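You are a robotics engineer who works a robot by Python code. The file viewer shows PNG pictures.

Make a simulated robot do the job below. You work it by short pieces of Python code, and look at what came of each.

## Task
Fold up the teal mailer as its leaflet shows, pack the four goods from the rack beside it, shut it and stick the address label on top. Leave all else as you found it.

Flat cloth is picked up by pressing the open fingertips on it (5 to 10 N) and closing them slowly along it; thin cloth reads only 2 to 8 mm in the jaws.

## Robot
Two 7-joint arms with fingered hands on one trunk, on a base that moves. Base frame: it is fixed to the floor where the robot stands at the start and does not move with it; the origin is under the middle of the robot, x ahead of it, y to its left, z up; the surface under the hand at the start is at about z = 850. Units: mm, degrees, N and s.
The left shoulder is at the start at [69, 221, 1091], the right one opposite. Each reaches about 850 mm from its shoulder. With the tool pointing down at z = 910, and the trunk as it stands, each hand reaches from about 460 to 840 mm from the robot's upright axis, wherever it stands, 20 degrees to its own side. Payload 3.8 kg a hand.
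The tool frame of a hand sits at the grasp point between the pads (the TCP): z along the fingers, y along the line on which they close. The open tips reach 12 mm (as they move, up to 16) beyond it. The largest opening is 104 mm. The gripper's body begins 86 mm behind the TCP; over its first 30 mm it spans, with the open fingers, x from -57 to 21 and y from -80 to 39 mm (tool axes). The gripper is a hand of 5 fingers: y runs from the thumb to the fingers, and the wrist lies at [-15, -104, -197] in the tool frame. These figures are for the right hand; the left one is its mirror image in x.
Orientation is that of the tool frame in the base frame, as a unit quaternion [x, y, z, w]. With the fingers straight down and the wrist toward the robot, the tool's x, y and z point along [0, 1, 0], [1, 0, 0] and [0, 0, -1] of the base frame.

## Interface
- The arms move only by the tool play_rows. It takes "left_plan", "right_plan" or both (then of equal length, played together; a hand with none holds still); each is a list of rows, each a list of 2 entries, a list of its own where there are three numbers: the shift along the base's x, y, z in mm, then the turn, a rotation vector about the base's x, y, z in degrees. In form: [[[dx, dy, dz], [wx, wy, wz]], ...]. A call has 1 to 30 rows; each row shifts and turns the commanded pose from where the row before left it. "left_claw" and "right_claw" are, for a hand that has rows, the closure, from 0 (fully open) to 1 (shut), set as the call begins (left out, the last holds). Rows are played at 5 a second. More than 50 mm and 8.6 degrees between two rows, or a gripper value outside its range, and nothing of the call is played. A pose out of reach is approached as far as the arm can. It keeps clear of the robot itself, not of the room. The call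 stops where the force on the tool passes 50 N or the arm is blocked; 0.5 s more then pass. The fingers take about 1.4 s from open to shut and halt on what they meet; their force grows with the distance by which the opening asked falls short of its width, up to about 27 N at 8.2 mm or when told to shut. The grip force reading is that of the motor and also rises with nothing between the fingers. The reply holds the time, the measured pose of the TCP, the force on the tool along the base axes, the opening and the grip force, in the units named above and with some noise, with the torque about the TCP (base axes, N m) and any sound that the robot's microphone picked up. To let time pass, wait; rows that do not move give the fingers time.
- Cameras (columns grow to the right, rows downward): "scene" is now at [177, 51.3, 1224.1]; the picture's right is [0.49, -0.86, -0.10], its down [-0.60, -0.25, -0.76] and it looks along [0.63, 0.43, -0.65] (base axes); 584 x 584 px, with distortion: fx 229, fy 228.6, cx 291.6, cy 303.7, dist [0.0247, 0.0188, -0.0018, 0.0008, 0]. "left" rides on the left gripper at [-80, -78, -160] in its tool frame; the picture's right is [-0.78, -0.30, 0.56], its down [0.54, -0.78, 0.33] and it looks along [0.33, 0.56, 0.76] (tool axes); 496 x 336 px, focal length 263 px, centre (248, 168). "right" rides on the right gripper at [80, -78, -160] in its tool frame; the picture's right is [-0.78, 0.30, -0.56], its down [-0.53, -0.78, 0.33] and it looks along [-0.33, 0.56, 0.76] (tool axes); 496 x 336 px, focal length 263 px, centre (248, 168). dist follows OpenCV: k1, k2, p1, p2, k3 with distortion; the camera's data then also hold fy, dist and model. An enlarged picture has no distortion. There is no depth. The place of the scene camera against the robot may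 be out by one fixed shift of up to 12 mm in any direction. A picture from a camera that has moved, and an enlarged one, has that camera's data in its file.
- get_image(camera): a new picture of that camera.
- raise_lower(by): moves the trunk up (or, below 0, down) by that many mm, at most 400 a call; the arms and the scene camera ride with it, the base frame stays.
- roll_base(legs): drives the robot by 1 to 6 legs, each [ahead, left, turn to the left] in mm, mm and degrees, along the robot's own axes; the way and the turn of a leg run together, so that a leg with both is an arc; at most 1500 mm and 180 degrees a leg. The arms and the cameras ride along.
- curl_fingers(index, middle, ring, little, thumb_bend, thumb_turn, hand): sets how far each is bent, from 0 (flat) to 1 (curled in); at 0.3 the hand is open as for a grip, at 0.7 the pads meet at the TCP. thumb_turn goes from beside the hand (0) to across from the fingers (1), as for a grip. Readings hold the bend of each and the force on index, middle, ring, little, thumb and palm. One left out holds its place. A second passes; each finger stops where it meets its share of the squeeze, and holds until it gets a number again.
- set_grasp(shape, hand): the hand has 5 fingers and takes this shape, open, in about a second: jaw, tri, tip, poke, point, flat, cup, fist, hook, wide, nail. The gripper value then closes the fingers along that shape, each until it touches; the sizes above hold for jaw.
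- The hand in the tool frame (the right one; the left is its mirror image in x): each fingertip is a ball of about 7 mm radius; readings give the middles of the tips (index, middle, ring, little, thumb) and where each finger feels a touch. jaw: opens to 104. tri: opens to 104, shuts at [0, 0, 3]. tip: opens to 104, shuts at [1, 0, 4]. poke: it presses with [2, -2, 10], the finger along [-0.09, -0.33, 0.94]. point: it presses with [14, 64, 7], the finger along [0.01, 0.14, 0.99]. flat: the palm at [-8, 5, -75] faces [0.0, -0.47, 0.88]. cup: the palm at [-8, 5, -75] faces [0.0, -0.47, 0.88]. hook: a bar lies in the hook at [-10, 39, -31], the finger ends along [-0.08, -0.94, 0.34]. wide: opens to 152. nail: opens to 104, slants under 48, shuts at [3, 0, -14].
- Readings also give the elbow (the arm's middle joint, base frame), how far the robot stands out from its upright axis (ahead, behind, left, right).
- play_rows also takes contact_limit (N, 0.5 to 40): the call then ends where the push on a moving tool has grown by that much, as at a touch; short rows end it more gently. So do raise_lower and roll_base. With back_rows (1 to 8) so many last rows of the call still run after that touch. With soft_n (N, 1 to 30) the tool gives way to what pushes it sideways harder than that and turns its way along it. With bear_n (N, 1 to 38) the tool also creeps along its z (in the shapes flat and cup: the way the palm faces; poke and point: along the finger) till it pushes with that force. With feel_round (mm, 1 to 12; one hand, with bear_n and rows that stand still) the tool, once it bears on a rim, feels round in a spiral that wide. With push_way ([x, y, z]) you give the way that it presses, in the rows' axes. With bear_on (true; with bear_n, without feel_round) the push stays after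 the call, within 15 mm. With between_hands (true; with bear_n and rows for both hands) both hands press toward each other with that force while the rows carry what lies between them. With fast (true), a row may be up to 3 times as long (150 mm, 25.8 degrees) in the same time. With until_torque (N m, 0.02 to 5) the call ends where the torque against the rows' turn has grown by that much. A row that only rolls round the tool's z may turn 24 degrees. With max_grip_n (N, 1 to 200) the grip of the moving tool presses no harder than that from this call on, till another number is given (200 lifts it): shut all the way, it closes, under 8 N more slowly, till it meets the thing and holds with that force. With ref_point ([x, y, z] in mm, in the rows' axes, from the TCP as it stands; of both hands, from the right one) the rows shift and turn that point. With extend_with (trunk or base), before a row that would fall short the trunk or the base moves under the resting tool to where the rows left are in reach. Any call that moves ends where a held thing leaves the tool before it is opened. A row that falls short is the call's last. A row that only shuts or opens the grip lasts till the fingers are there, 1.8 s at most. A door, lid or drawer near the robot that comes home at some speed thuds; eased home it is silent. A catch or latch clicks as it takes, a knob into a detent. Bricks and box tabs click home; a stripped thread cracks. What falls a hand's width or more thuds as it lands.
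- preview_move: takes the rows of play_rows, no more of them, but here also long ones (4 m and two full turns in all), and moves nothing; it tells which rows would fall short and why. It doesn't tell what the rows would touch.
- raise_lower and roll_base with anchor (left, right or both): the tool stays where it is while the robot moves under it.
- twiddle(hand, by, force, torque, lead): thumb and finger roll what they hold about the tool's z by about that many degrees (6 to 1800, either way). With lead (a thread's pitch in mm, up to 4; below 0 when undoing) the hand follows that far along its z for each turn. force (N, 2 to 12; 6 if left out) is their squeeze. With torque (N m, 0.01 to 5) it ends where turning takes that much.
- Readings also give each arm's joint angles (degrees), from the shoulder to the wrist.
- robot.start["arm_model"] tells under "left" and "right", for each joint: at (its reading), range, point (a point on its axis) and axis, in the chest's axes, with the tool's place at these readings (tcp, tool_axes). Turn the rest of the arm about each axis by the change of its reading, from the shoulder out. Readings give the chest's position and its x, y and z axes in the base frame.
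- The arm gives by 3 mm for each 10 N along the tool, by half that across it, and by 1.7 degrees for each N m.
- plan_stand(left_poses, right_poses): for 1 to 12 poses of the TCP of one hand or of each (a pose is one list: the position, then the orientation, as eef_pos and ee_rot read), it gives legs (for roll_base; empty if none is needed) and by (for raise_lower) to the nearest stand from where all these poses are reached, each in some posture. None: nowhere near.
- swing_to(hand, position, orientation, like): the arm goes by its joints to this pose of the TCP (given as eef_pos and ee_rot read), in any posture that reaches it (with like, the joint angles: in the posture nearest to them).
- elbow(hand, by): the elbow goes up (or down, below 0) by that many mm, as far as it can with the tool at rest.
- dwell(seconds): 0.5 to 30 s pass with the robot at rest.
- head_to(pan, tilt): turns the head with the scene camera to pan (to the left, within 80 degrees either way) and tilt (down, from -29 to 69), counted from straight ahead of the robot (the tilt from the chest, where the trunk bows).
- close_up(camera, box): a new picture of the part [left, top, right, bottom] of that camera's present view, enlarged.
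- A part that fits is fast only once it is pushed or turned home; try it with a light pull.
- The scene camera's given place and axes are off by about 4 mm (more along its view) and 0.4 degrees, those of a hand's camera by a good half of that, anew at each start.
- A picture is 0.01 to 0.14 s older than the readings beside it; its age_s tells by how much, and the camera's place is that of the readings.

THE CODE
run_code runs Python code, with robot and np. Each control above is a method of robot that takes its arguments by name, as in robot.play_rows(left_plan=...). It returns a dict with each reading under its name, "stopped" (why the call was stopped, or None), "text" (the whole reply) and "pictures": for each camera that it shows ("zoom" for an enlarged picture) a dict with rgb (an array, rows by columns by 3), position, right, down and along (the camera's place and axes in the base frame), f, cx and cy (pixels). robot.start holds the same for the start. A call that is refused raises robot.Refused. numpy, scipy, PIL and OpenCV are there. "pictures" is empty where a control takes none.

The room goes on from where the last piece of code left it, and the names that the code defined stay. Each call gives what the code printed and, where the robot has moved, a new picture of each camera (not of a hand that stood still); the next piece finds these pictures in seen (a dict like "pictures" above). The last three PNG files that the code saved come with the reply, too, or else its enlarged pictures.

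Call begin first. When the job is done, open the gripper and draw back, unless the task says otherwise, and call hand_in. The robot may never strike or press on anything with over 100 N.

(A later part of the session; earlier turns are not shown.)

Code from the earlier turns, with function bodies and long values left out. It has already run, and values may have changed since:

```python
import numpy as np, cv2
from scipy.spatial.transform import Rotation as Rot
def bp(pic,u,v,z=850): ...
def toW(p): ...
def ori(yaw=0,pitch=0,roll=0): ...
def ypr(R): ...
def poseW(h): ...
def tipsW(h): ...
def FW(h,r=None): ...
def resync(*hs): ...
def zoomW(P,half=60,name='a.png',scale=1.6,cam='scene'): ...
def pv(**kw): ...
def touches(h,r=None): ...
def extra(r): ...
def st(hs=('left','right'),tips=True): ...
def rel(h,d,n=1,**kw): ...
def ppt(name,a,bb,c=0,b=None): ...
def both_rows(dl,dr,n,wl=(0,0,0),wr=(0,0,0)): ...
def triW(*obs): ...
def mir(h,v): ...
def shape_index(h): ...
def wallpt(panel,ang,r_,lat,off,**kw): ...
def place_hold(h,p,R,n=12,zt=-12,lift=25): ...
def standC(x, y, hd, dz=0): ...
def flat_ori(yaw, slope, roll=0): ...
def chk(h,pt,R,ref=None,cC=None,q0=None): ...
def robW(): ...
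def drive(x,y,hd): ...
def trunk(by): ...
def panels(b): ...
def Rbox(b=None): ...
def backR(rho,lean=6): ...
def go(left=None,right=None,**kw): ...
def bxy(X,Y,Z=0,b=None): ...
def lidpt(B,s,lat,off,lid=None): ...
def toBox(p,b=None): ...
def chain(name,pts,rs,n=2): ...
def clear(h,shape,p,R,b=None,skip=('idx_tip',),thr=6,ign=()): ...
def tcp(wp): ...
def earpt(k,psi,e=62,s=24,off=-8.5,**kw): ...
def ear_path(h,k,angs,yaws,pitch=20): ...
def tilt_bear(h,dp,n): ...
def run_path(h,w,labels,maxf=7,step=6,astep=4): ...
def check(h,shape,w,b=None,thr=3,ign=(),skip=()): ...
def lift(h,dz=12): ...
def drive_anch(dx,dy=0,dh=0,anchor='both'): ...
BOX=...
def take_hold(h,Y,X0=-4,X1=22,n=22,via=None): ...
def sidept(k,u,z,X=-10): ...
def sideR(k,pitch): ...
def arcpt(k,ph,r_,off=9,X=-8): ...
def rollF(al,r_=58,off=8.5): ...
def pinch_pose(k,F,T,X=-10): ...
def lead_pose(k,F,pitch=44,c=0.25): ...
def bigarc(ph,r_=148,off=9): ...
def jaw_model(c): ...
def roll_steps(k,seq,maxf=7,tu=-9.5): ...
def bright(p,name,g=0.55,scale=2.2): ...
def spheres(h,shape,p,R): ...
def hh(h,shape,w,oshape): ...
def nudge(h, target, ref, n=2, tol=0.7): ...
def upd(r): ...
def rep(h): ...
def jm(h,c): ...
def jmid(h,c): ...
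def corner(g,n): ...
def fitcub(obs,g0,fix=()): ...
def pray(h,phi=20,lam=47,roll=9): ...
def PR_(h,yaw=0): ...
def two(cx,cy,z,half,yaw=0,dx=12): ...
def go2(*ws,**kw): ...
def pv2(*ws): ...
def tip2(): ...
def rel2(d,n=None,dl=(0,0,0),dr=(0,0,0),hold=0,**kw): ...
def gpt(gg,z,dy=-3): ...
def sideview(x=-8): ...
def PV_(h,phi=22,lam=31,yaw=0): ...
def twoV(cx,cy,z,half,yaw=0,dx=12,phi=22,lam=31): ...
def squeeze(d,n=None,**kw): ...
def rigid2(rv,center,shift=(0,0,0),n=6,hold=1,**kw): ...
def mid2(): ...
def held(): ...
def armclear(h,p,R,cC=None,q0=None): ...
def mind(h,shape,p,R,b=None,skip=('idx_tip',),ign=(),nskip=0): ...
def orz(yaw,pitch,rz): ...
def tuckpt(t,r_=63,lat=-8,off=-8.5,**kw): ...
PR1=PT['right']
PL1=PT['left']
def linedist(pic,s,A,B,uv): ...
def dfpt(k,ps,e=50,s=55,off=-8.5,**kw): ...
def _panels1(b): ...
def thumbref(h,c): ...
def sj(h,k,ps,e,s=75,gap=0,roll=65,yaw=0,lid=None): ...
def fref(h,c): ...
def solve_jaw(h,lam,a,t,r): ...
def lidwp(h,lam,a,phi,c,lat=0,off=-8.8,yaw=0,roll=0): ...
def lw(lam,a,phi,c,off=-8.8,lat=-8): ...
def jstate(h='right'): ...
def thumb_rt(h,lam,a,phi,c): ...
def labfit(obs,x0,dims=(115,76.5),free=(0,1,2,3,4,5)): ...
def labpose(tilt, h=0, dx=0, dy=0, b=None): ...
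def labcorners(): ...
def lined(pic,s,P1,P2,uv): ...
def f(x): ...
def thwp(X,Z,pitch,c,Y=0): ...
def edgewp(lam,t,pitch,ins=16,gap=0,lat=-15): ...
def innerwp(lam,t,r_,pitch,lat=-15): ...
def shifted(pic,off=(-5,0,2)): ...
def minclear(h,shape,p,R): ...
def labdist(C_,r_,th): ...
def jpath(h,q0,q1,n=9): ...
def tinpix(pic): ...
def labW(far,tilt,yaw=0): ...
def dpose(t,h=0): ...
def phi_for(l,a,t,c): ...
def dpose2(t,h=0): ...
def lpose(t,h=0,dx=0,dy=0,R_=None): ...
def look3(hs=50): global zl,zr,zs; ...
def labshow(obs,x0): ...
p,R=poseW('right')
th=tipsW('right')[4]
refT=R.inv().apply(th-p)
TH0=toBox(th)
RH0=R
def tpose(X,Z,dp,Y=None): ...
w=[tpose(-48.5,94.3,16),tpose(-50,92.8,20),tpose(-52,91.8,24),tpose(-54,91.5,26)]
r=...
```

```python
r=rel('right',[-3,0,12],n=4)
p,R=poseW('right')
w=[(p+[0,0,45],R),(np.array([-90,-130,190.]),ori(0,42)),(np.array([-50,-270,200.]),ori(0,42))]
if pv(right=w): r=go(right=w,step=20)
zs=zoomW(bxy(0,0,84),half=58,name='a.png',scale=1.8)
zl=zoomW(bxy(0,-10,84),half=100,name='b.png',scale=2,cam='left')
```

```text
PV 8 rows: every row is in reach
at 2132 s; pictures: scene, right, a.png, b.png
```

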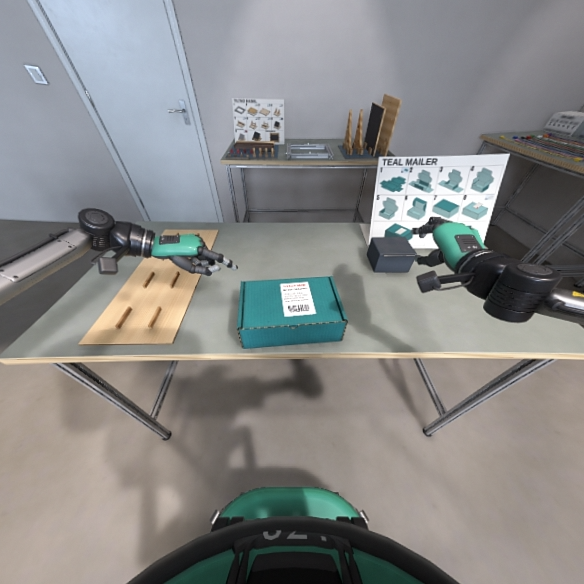

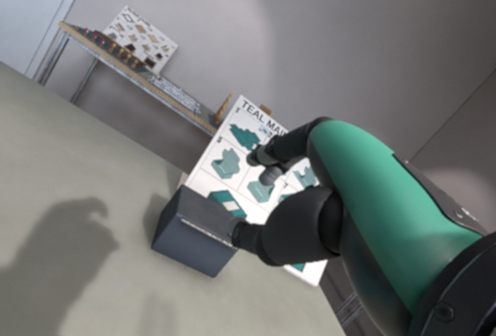

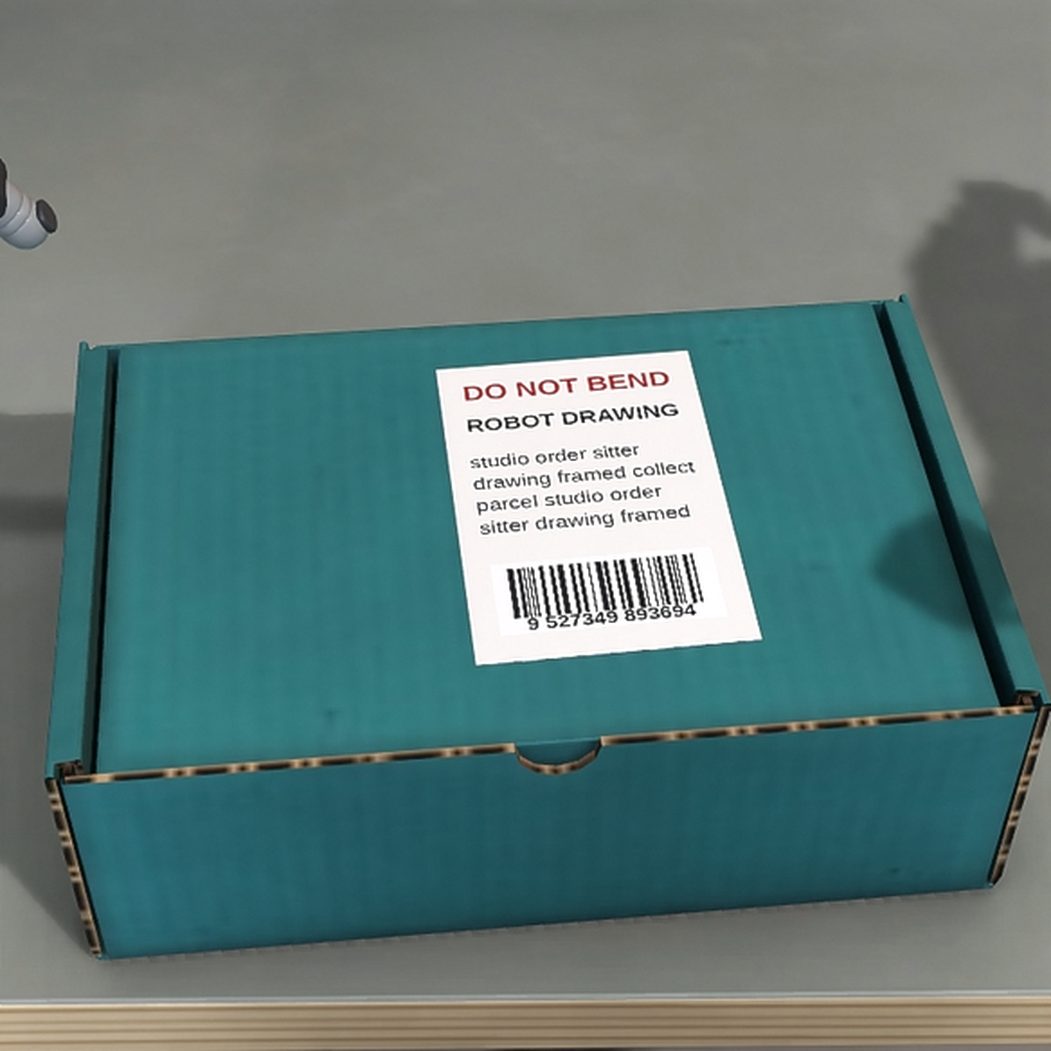

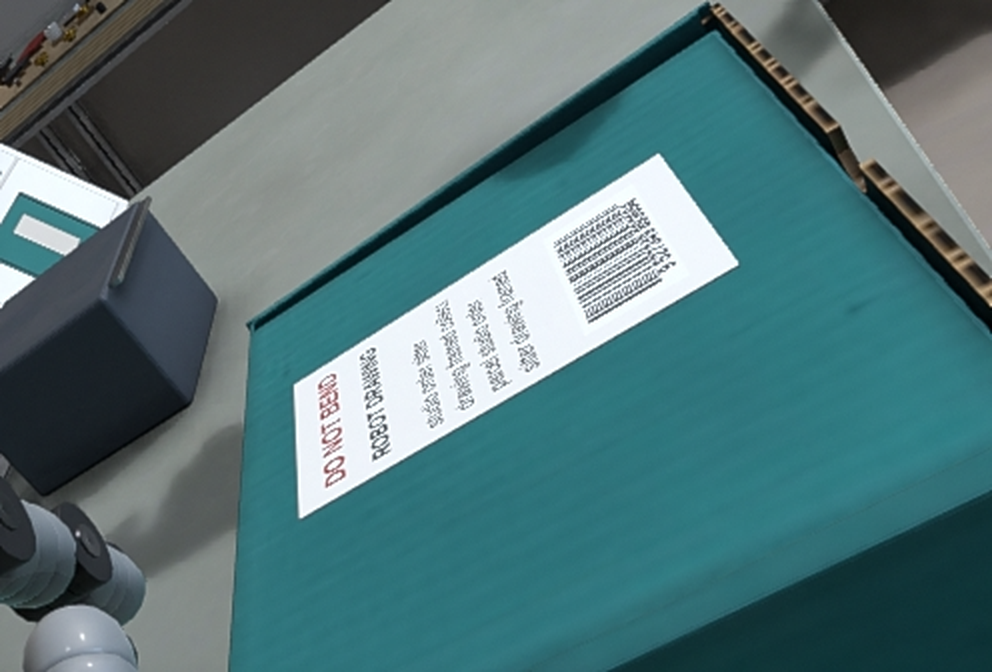

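```python
obs=[(shifted(zs),1.8,dict(BL=(435,369),BR=(688,350),FL=(476,665),FR=(763,639))),(zl,2,dict(BL=(299,519),BR=(293,385),FL=(739,263),FR=(660,153)))]
y10,Rl10=labshow(obs,[-75,0,83,5,0,0])
print('centre',toBox(y10[:3]))
s_=shifted(zs)
for nm,uv,Z in [('lab BL',(435,369),84),('lab BR',(688,350),84),('lab FL',(476,665),81.5),('lab FR',(763,639),81.5),('lid BL',(120,345),84.3),('lid BR',(872,301),84.3),('F left',(64,781),84),('F right',(1035,709),84),('notch L',(515,748),84),('notch R',(603,742),84)]:
    print(nm,toBox(toW(bp(s_,uv[0]/1.8,uv[1]/1.8,850+Z))))
```

```text
label [-74.    0.9  83.3   6.7  -1.6   0. ] res [ 1.  3. -1.  2. -0.  4. -2.  3. -4. -0. -2. -0. -2. -1. -3. -1.]
{'FL': [-54.4, 18.1, 81.7], 'FR': [-52.4, -58.3, 81.7], 'BR': [62.5, -55.3, 84.9], 'BL': [60.6, 21.1, 84.9]} yaw rel 1.5
centre [  4.1 -18.6  83.3]
lab BL [63.2 21.3 84. ]
lab BR [ 64.4 -55.8  84. ]
lab FL [-52.8  17.9  81.5]
lab FR [-51.3 -59.   81.5]
lid BL [ 83.3 116.1  84.3]
lid BR [  81.5 -116.3   84.3]
F left [-82.8 123.2  84. ]
F right [ -83.9 -123.9   84. ]
notch L [-83.5  10.3  84. ]
notch R [-83.7 -12.1  84. ]
at 2132 s; pictures: none, as the robot has not moved
```

```python
RPr=Rbox()*ori(-75,22)
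w=[(bxy(20,40,130),RPr,PL1),(bxy(6,-18.6,104),RPr,PL1),(bxy(6,-18.6,95),RPr,PL1)]
check('left','point',w,thr=5)
if pv(left=w):
    resync('left'); r=go(left=w[:2],step=20); resync('left'); r=go(left=w[2:],step=3,hold=1)
    print(toBox(tipsW('left')[0]),toBox(tipsW('left')[4]))
    for i in range(16):
        r=rel('left',[0,0,-0.5],n=2); f=r['left_finger forces'][0]; print(toBox(tipsW('left')[0]),f,end=' | ')
        if f>=0.25: break
rep('left')
zs=zoomW(bxy(0,0,84),half=58,name='a.png',scale=1.8)
```

```text
CHK 16 {}
PV 6 rows: every row is in reach
[  4.1 -18.9  91.3] [ -8.8  18.8 103.7]
[  4.1 -18.8  91.5] 0.0 | [  4.2 -18.8  91.5] 0.0 | [  5.1 -17.2  90.8] 0.0 | [  5.1 -17.3  90.9] 0.1 | [  5.1 -17.3  90.9] 0.1 | [  5.4 -18.5  90.4] 0.0 | [  5.4 -18.5  90.4] 0.0 | [  5.4 -18.5  90.4] 0.1 | [  4.9 -18.4  89.9] 0.2 | [  5.1 -18.5  89.9] 0.2 | [  5.3 -17.2  88. ] 0.8 | [-1.1  0.5  0.3] w 0.0 [0.8, 0.0, 0.1, 0.0, 0.0, 0.0] {'idx': [7.0, -18.0, 82.0]} | [-0.1 -0.6 -0.6]
at 2142 s; pictures: scene, left, a.png
```

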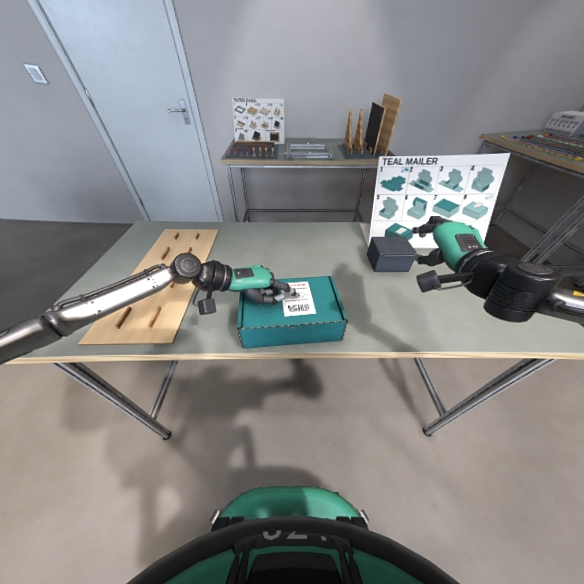

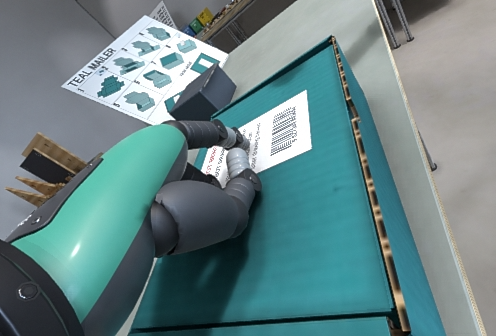

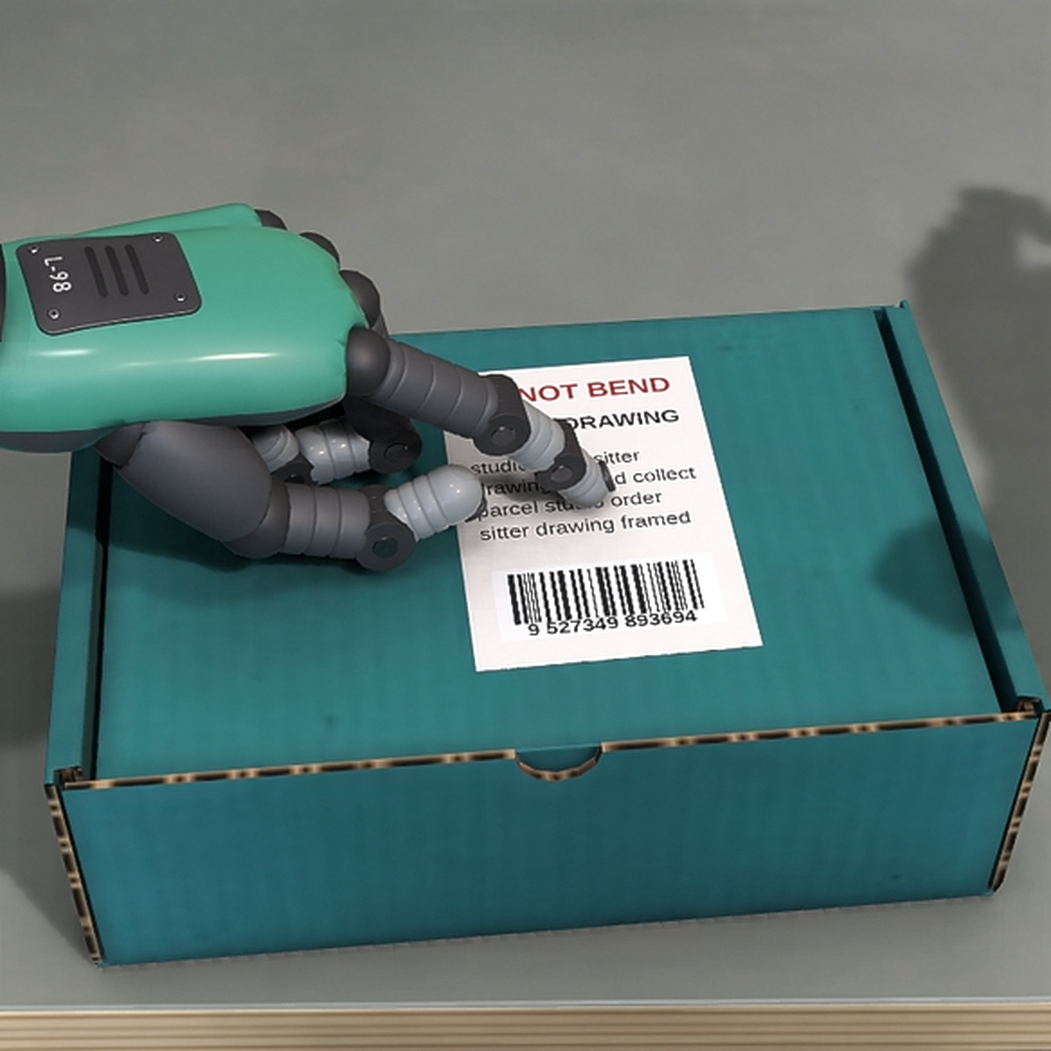

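```python
def labpix(pic):
    a=pic['rgb'].astype(int); m=(a.min(axis=2)>195).astype(np.uint8)
    n,lab,stt,cen=cv2.connectedComponentsWithStats(m); i=1+np.argmax(stt[1:,4]); ys,xs=np.nonzero(lab==i)
    P=np.c_[xs,ys]; return [P[np.argmax(P@np.array(d))].tolist() for d in [(-1,1),(1,1),(1,-1)]]
def labbox(pic):
    s_=shifted(pic); return [toBox(toW(bp(s_,u,v,850+Z)))[:2].round(1).tolist() for (u,v),Z in zip(labpix(pic),(81.5,81.5,84))]
print(labbox(zs))
r=rel('left',Rbox().apply([-5,-0.5,0]),n=8); rep('left'); print(toBox(tipsW('left')[0]))
zs=zoomW(bxy(0,0,84),half=58,name='a.png',scale=1.8); print(labbox(zs))
```

```text
[[-52.4, 17.7], [-51.0, -57.9], [64.1, -55.0]]
[0.6 0.  0.3] w 96.0 [0.5, 0.0, 0.1, 0.1, 0.0, 0.0] {'idx': [1.0, -19.0, 83.0]} | [-0.1  0.5  1.1]
[  0.8 -18.9  89.1]
[[-52.4, 17.7], [-50.9, -57.9], [64.1, -55.0]]
at 2143 s; pictures: scene, left, a.png
```

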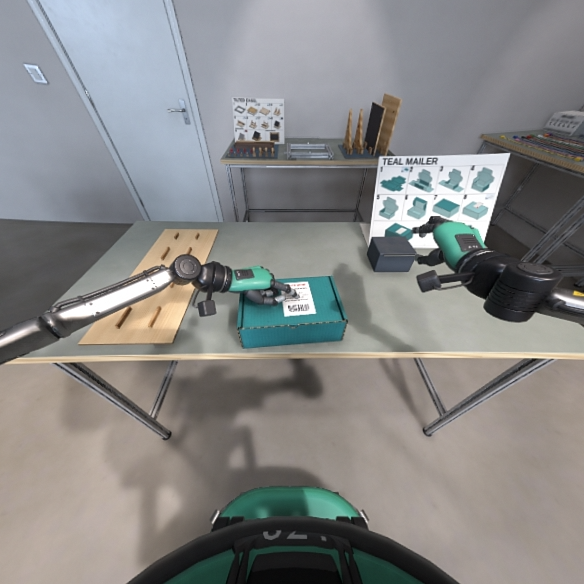

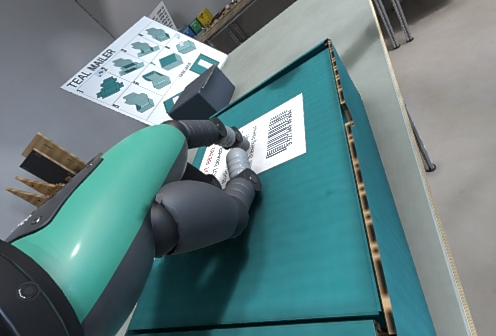

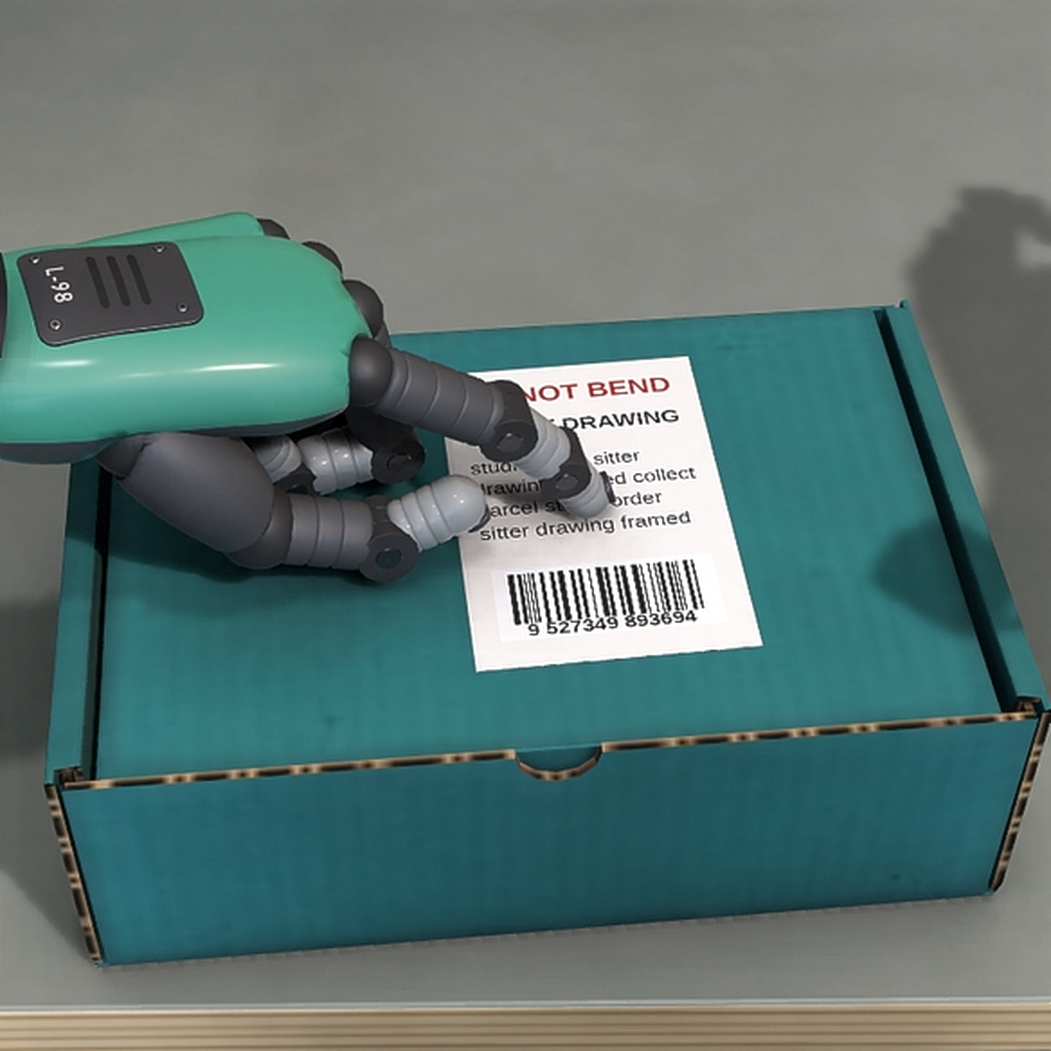

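```python
def press(Fmax,stp=0.7,nmax=14,verbose=True):
    for i in range(nmax):
        r=rel('left',[0,0,-stp],n=2); f=r['left_finger forces']
        if verbose: print(toBox(tipsW('left')[0])[2].round(1),f[0],round(sum(f[1:]),1),end=' | ')
        if f[0]>=Fmax or sum(f[1:])>1.5 or r['stopped']: break
    if verbose: print()
    return r
press(2.0); r=upd(robot.dwell(seconds=1)); extra(r)
zs=zoomW(bxy(0,0,84),half=58,name='b.png',scale=1.5); print(labbox(zs))
press(4.0); r=upd(robot.dwell(seconds=1)); extra(r); rep('left')
zs=zoomW(bxy(0,0,84),half=58,name='a.png',scale=1.8); print(labbox(zs))
```

```text
89.5 1.1 0.1 | 87.6 1.6 0.1 | 87.2 2.2 0.3 | 
[[-52.3, 17.6], [-50.9, -58.0], [64.2, -55.1]]
88.0 2.1 0.0 | 87.3 3.6 0.4 | 87.2 3.8 0.2 | 86.7 3.9 0.4 | 87.5 4.8 0.3 | 
[-0.1  0.4  4. ] w 0.2 [4.8, 0.0, 0.0, 0.1, 0.0, 0.0] {'idx': [0.0, -19.0, 83.0]} | [-0.4  0.7 -0.6]
[[-52.5, 17.7], [-51.1, -57.9], [64.1, -54.9]]
at 2151 s; pictures: scene, left, b.png, a.png
```

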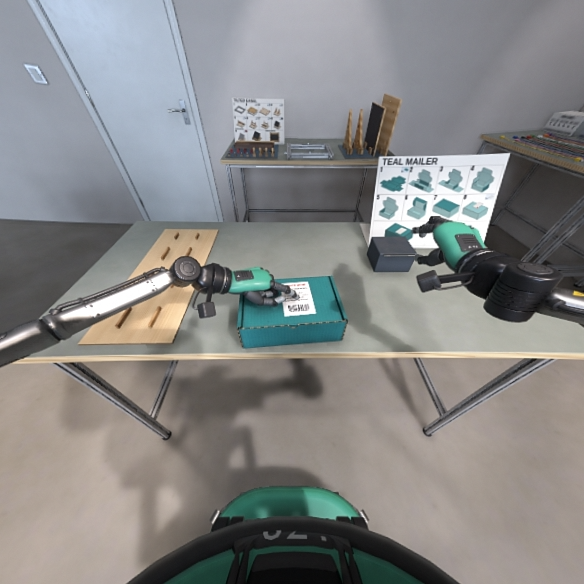

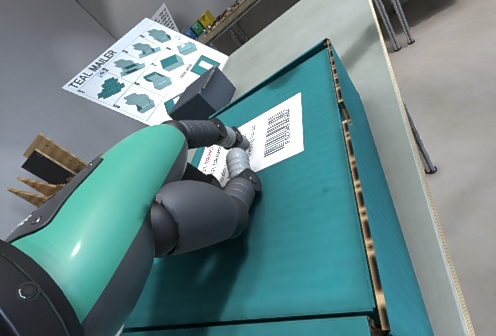

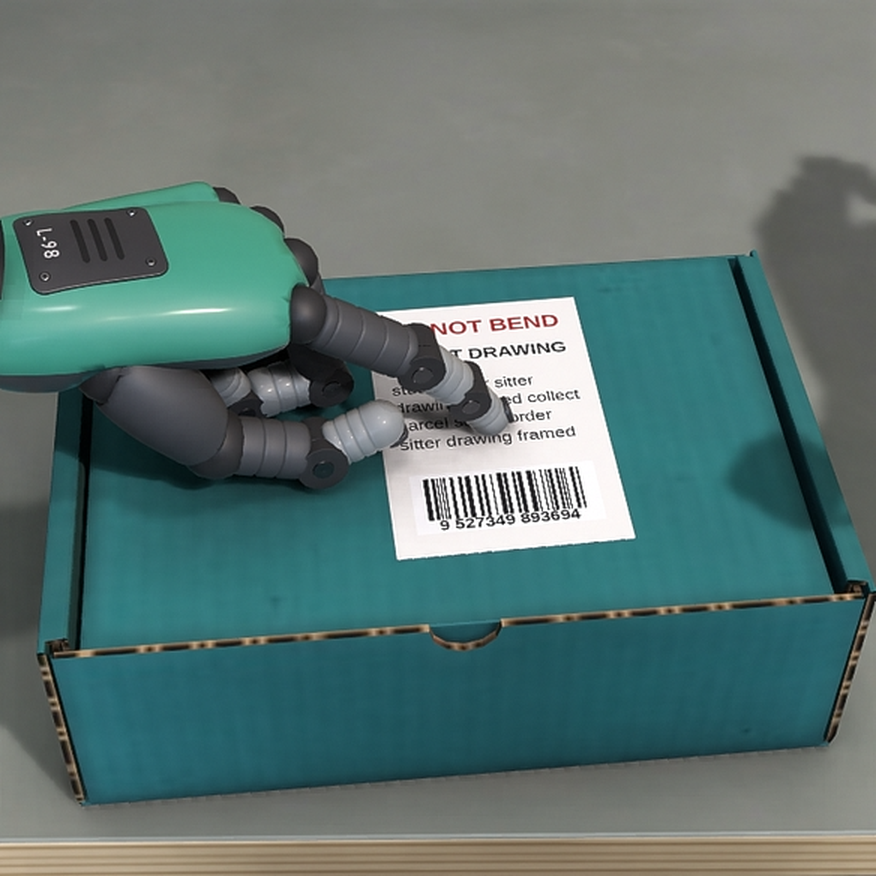

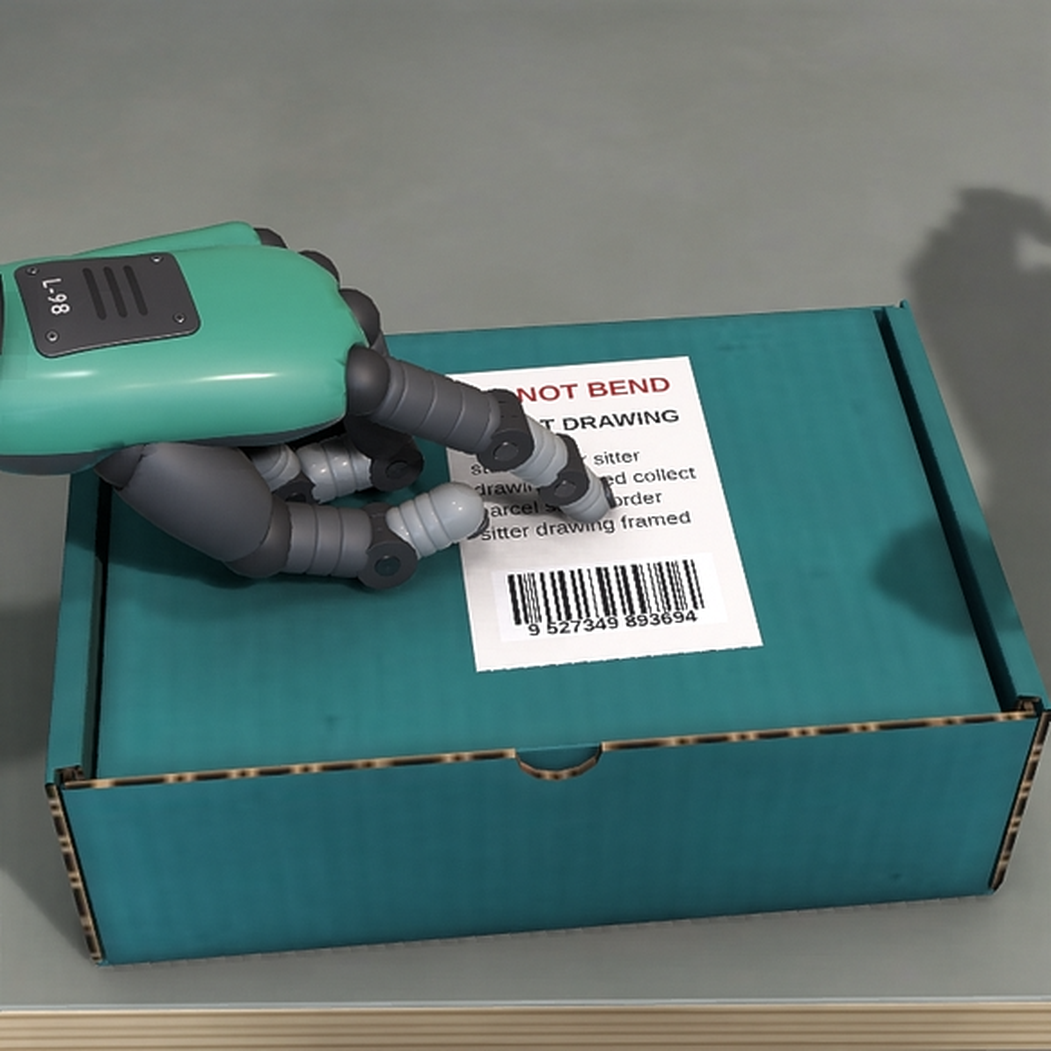

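```python
r=press(7.5); r=upd(robot.dwell(seconds=1.5)); extra(r); rep('left')
r=rel('left',[0,0,12],n=4)
RPr=Rbox()*ori(-75,18)
def spot(X,Y,F=6):
    zc=83.3+0.028*(X-4)+7
    w=[(bxy(X,Y,zc+8),RPr,PL1),(bxy(X,Y,zc+0.5),RPr,PL1)]
    if not pv(left=w): return False
    resync('left'); go(left=w[:1],step=12,quiet=True); go(left=w[1:],step=2.5)
    r=press(F,stp=0.9,verbose=False); r=upd(robot.dwell(seconds=0.8)); extra(r)
    print((X,Y),r['left_finger forces'],{k:toBox(v).round().tolist() for k,v in touches('left').items()})
    rel('left',[0,0,12],n=4); return True
for X,Y in [(5,-43),(46,-42),(46,-18),(46,6)]:
    if not spot(X,Y): break
zs=zoomW(bxy(0,0,84),half=58,name='a.png',scale=1.8); print(labbox(zs))
```

```text
87.6 5.9 0.1 | 87.6 5.7 0.3 | 87.3 6.7 0.2 | 87.2 6.7 0.1 | 86.8 8.1 0.2 | 
[-0.3  0.8  8.1] w 0.0 [8.1, 0.0, 0.0, 0.0, 0.0, 0.0] {'idx': [-0.0, -18.0, 82.0]} | [-0.3 -0.1  0.4]
PV 2 rows: every row is in reach
(5, -43) [8.0, 0.0, 0.2, 0.0, 0.0, 0.0] {'idx': [4.0, -46.0, 82.0]}
PV 2 rows: every row is in reach
(46, -42) [6.5, 0.0, 0.1, 0.0, 0.0, 0.0] {'idx': [48.0, -43.0, 83.0]}
PV 2 rows: every row is in reach
(46, -18) [5.9, 0.1, 0.0, 0.1, 0.0, 0.0] {'idx': [46.0, -18.0, 84.0]}
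PV 2 rows: every row is in reach
(46, 6) [6.6, 0.1, 0.0, 0.0, 0.0, 0.0] {'idx': [45.0, 6.0, 83.0]}
[[-52.3, 17.7], [-50.8, -57.9], [64.3, -55.0]]
at 2202 s; pictures: scene, left, a.png
```

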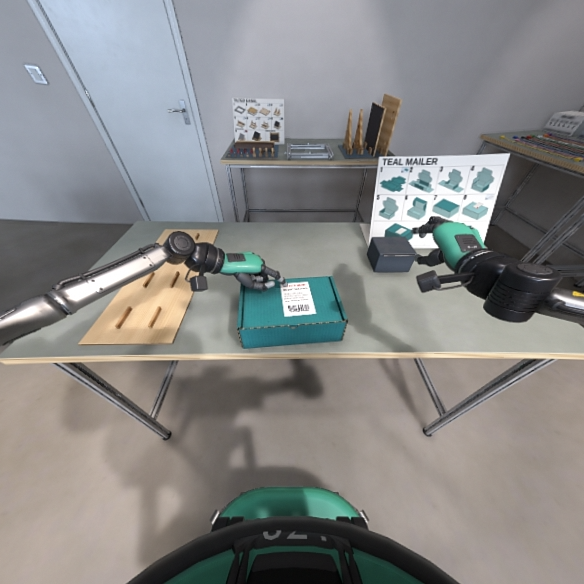

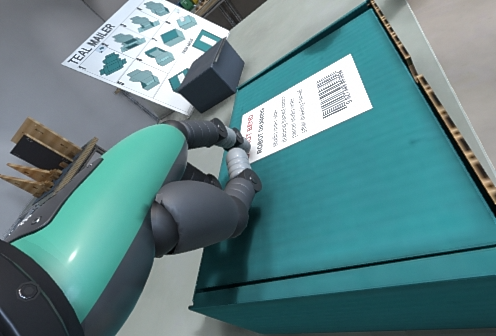

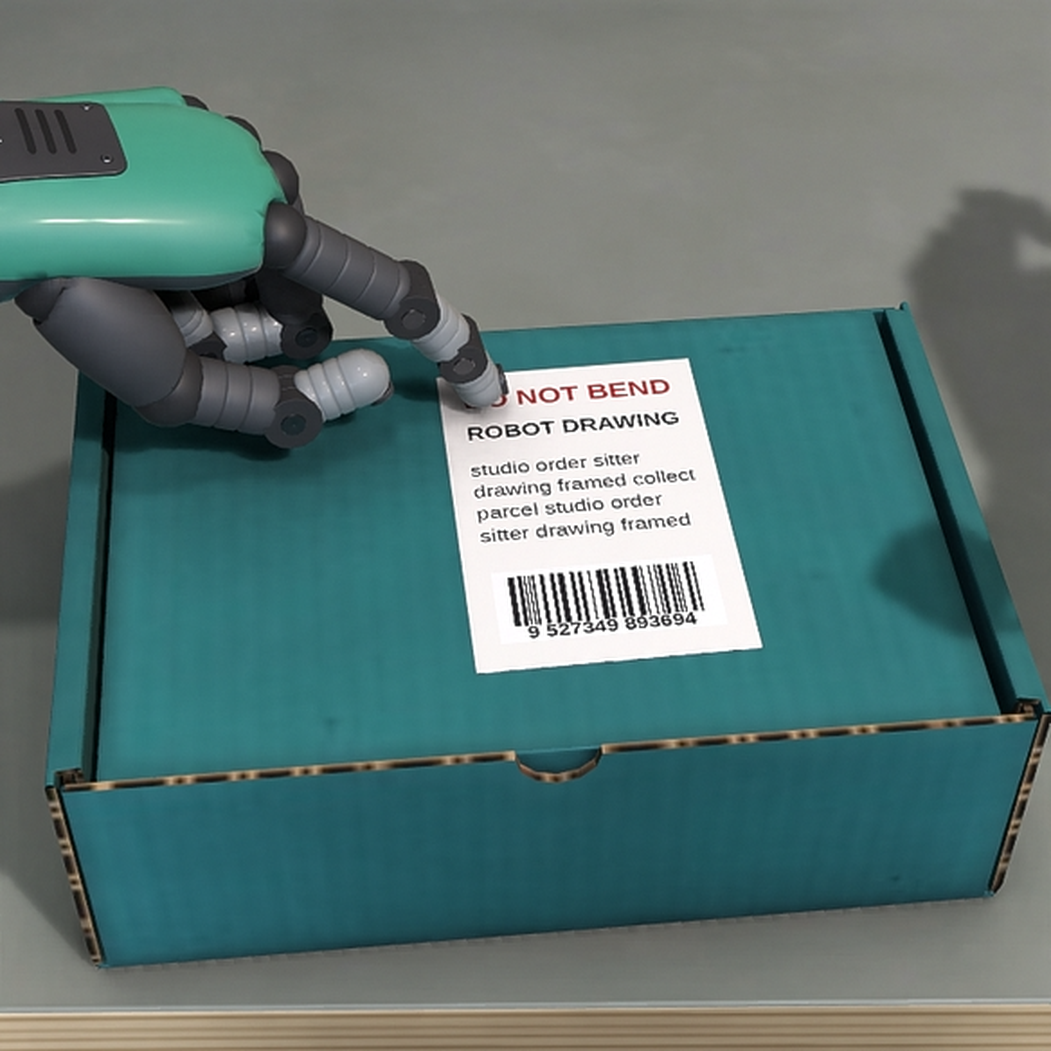

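```python
for X,Y in [(5,6),(-37,4),(-37,-19),(-37,-44)]:
    if not spot(X,Y): break
# one light rub along the middle
zc=lambda X:83.3+0.028*(X-4)+7
resync('left'); go(left=[(bxy(-38,-19,zc(-38)+8),RPr,PL1)],step=12); go(left=[(bxy(-38,-19,zc(-38)+0.5),RPr,PL1)],step=2.5)
r=press(3,stp=0.9,verbose=False)
for i in range(6):
    r=rel('left',Rbox().apply([14,0.3,0.35]),n=5); print(toBox(tipsW('left')[0]),r['left_finger forces'][0],FW('left'))
    if r['left_finger forces'][0]>9: break
r=rel('left',[0,0,15],n=4)
zs=zoomW(bxy(0,0,84),half=58,name='a.png',scale=1.8); print(labbox(zs))
```

```text
PV 2 rows: every row is in reach
(5, 6) [6.6, 0.0, 0.1, 0.1, 0.1, 0.0] {'idx': [5.0, 5.0, 82.0]}
PV 2 rows: every row is in reach
(-37, 4) [6.8, 0.1, 0.0, 0.0, 0.0, 0.1] {'idx': [-37.0, 5.0, 80.0]}
PV 2 rows: every row is in reach
(-37, -19) [7.6, 0.1, 0.0, 0.0, 0.0, 0.1] {'idx': [-36.0, -21.0, 80.0]}
PV 2 rows: every row is in reach
(-37, -44) [7.0, 0.1, 0.1, 0.0, 0.0, 0.0] {'idx': [-37.0, -47.0, 81.0]}
[-27.4 -18.2  87.3] 3.4 [-1.9 -0.5  4.4]
[-12.4 -16.1  86.6] 3.9 [-0.9 -0.5  4.2]
[  1.1 -17.3  87.9] 3.6 [-1.7  0.1  4.2]
[ 15.4 -17.   88.3] 3.1 [-1.2 -1.   3.6]
[ 32.3 -16.6  87.2] 2.6 [-0.3  0.5  3.1]
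[ 43.  -15.3  88.9] 3.1 [-1.  -0.7  2.6]
[[-52.4, 17.6], [-50.4, -58.1], [64.1, -55.0]]
at 2260 s; pictures: scene, left, a.png
```

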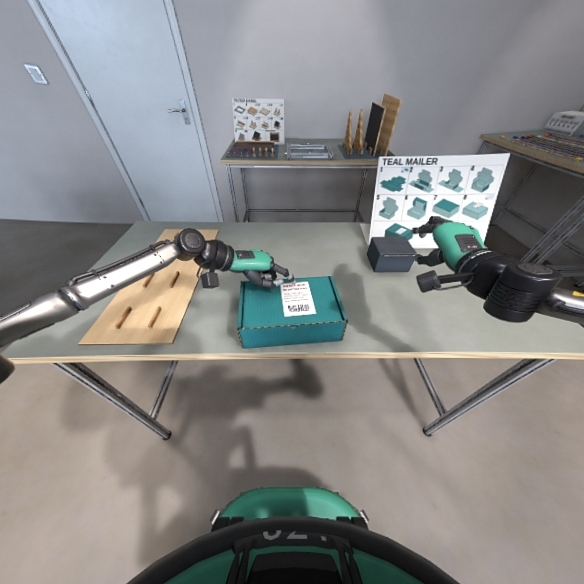

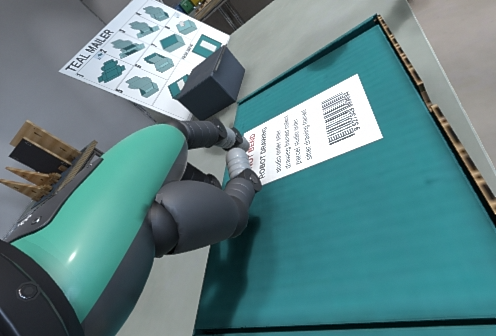

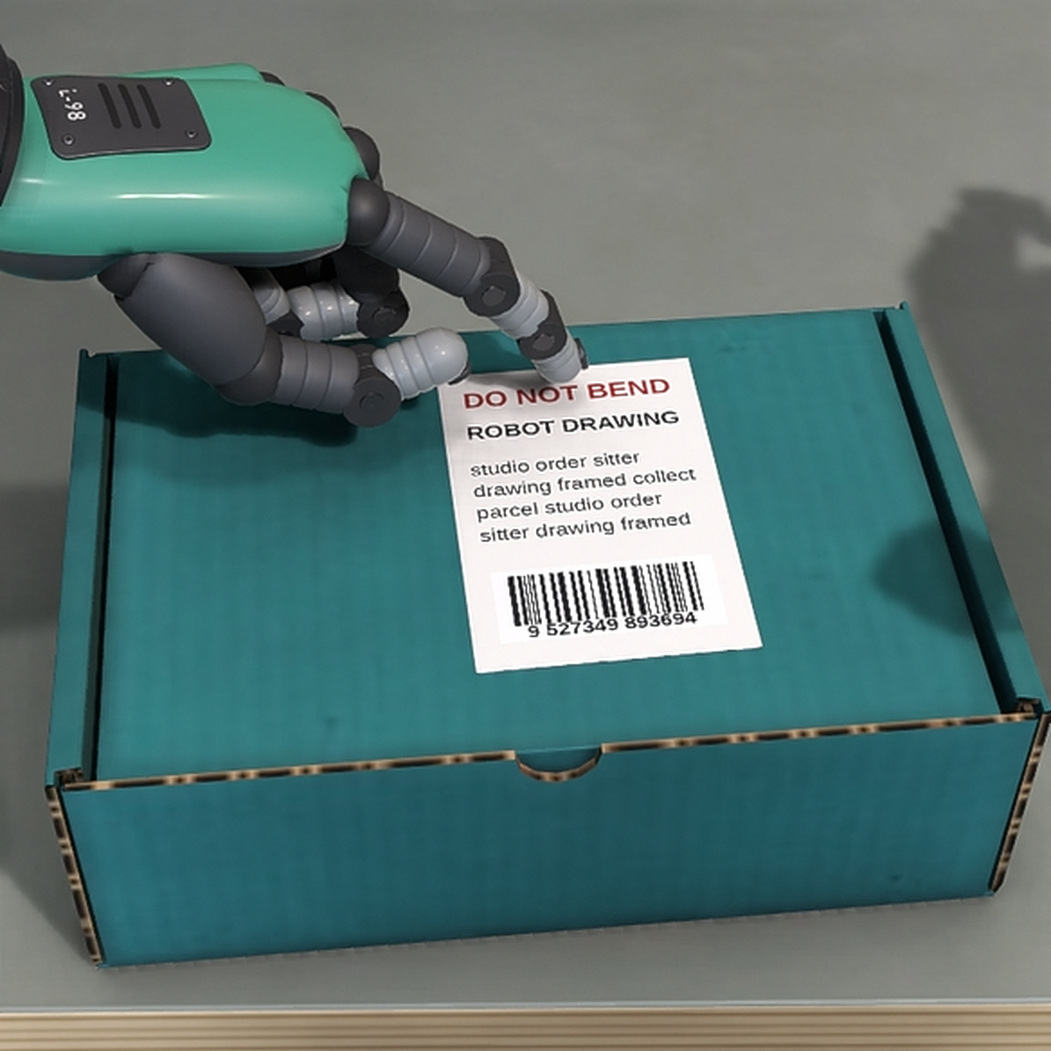

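```python
w=[(bxy(45,10,140),RPr,PL1),(bxy(60,260,200),Rbox()*ori(-68,20),PL1)]
if pv(left=w): r=go(left=w,step=25)
r=rel('right',[0,0,0],n=1,max_grip_n=200)
r=upd(robot.set_grasp(shape='point',hand='right')); resync()
RPs=ori(0,30); Y0=toBox(bxy(0,0,0))[1]
tipA=bxy(-82-7-18,6,50); print(tipA)
w=[(np.array([-120,-150,190.]),ori(0,34),PR1),(tipA+[-10,0,110],RPs,PR1),(tipA+[-5,0,45],RPs,PR1),(tipA,RPs,PR1)]
check('right','point',w,thr=10,ign=('label',))
okp=pv(right=w+[(tipA+[90,-12,0],RPs,PR1)])
b2={**BOX,'x':BOX['x']+72}
P=tipA+[90,-12,0]; print(clear('right','point',P-RPs.apply(PR1),RPs,b=b2,thr=15,ign=('label',)))
```

```text
PV 7 rows: every row is in reach
[-186.9   15.3   50. ]
CHK 40 {}
PV 13 rows: right hand would fall short: row 4, 5, 6, 7, 8 (row 4: joint 4 at its end (1 is at the shoulder); short by 22.0 mm and 1.0 degrees; another posture of the arm reaches the last pose; with extend_with the robot looks for a place from which the rows are in reach)
['idx-F:6', 'idx-tuck:8']
at 2265 s; pictures: scene, right, left
```

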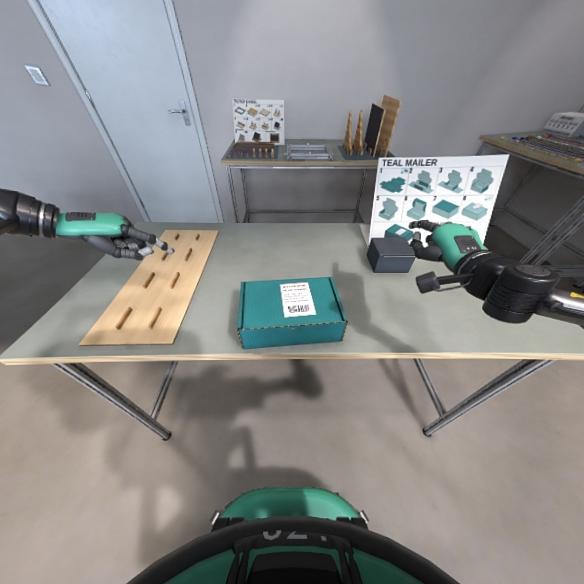

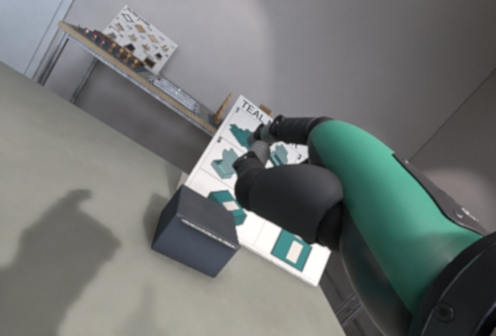

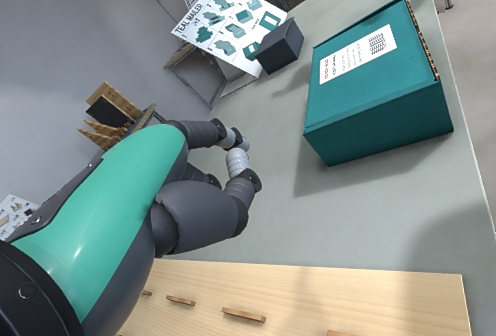

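```python
for pit in (36,42):
    RPs=ori(0,pit)
    w=[(np.array([-40,-215,170.]),ori(0,42),PR1),(np.array([-90,-180,105.]),RPs,PR1),(np.array([-185,-165,70.]),RPs,PR1),(tipA+[-8,-60,10],RPs,PR1),(tipA+[0,0,6],RPs,PR1)]
    check('right','point',w,thr=12,ign=('label',))
    okp=pv(right=w+[(tipA+[90,-12,6],RPs,PR1)])
    P=tipA+[90,-12,6]; print(clear('right','point',P-RPs.apply(PR1),RPs,b=b2,thr=18,ign=('label',)))
```

```text
CHK 42 {}
PV 14 rows: every row is in reach
['idx-F:7', 'idx-lid:17', 'idx-tuck:9']
CHK 42 {}
PV 14 rows: every row is in reach
['idx-F:7', 'idx-lid:18', 'idx-tuck:9']
at 2265 s; pictures: scene
```

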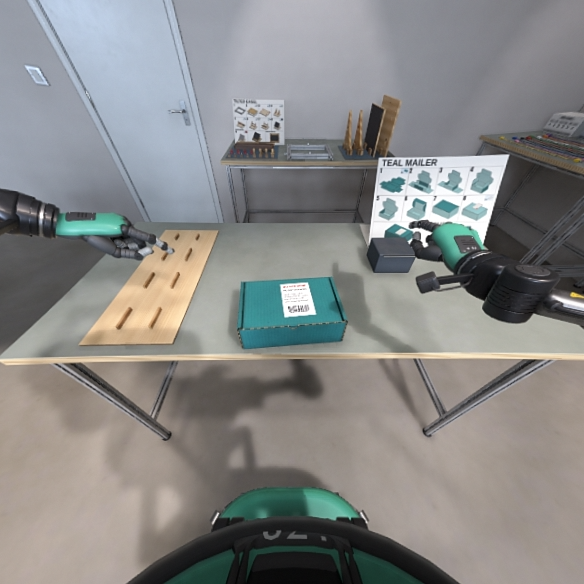

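```python
RPs=ori(0,36)
w=[(np.array([-40,-215,170.]),ori(0,42),PR1),(np.array([-90,-180,105.]),RPs,PR1),(np.array([-185,-165,70.]),RPs,PR1),(tipA+[-8,-60,10],RPs,PR1),(tipA+[0,0,3],RPs,PR1)]
if pv(right=w):
    r=go(right=w,step=20,hold=1); st('right')
    if not r['stopped']:
        for dx,dy in [(18,0),(40,-2),(62,-5),(84,-9)]:
            r=go(right=[(tipA+[dx,dy,3],RPs,PR1)],step=3,contact_limit=6); print(tipsW('right')[0],FW('right'),r['right_finger forces'])
            if r['stopped'] or sum(r['right_finger forces'])>5: break
        r=rel('right',[-25,0,0],n=4)
zs=zoomW([-10,10,60],half=70,name='a.png',scale=1.6)
```

```text
PV 12 rows: every row is in reach
t 2271.1 
  right p [-237.9    1.3   17.7] ypr [-0.3 35.8 -0.1] F [ 0.1  0.6 -0.1] w 96.0 ff [0.1, 0.0, 0.1, 0.0, 0.0, 0.0] q [38, 34, -94, 124, -41, -92, 92]
     idx [-186.1   15.3   55. ] mid [-277.9   -8.5   61.4] ring [-282.8  -22.9   63.1] lit [-285.   -34.9   66.1] thumb [-228.8   19.6   58. ] touch {}
[-169.9   14.6   52.5] [-2.2  0.6 -0.6] [2.1, 0.0, 0.1, 0.1, 0.0, 0.1]
[-146.3   12.2   52.7] [-2.2 -0.1  0.5] [2.2, 0.1, 0.0, 0.0, 0.0, 0.0]
[-125.5    7.3   54.3] [-0.9  0.1  0.4] [1.6, 0.1, 0.1, 0.0, 0.0, 0.0]
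[-102.6    3.7   54.4] [-2.1  0.5  0.6] [1.8, 0.0, 0.0, 0.1, 0.0, 0.0]
at 2280 s; pictures: scene, right, a.png
```

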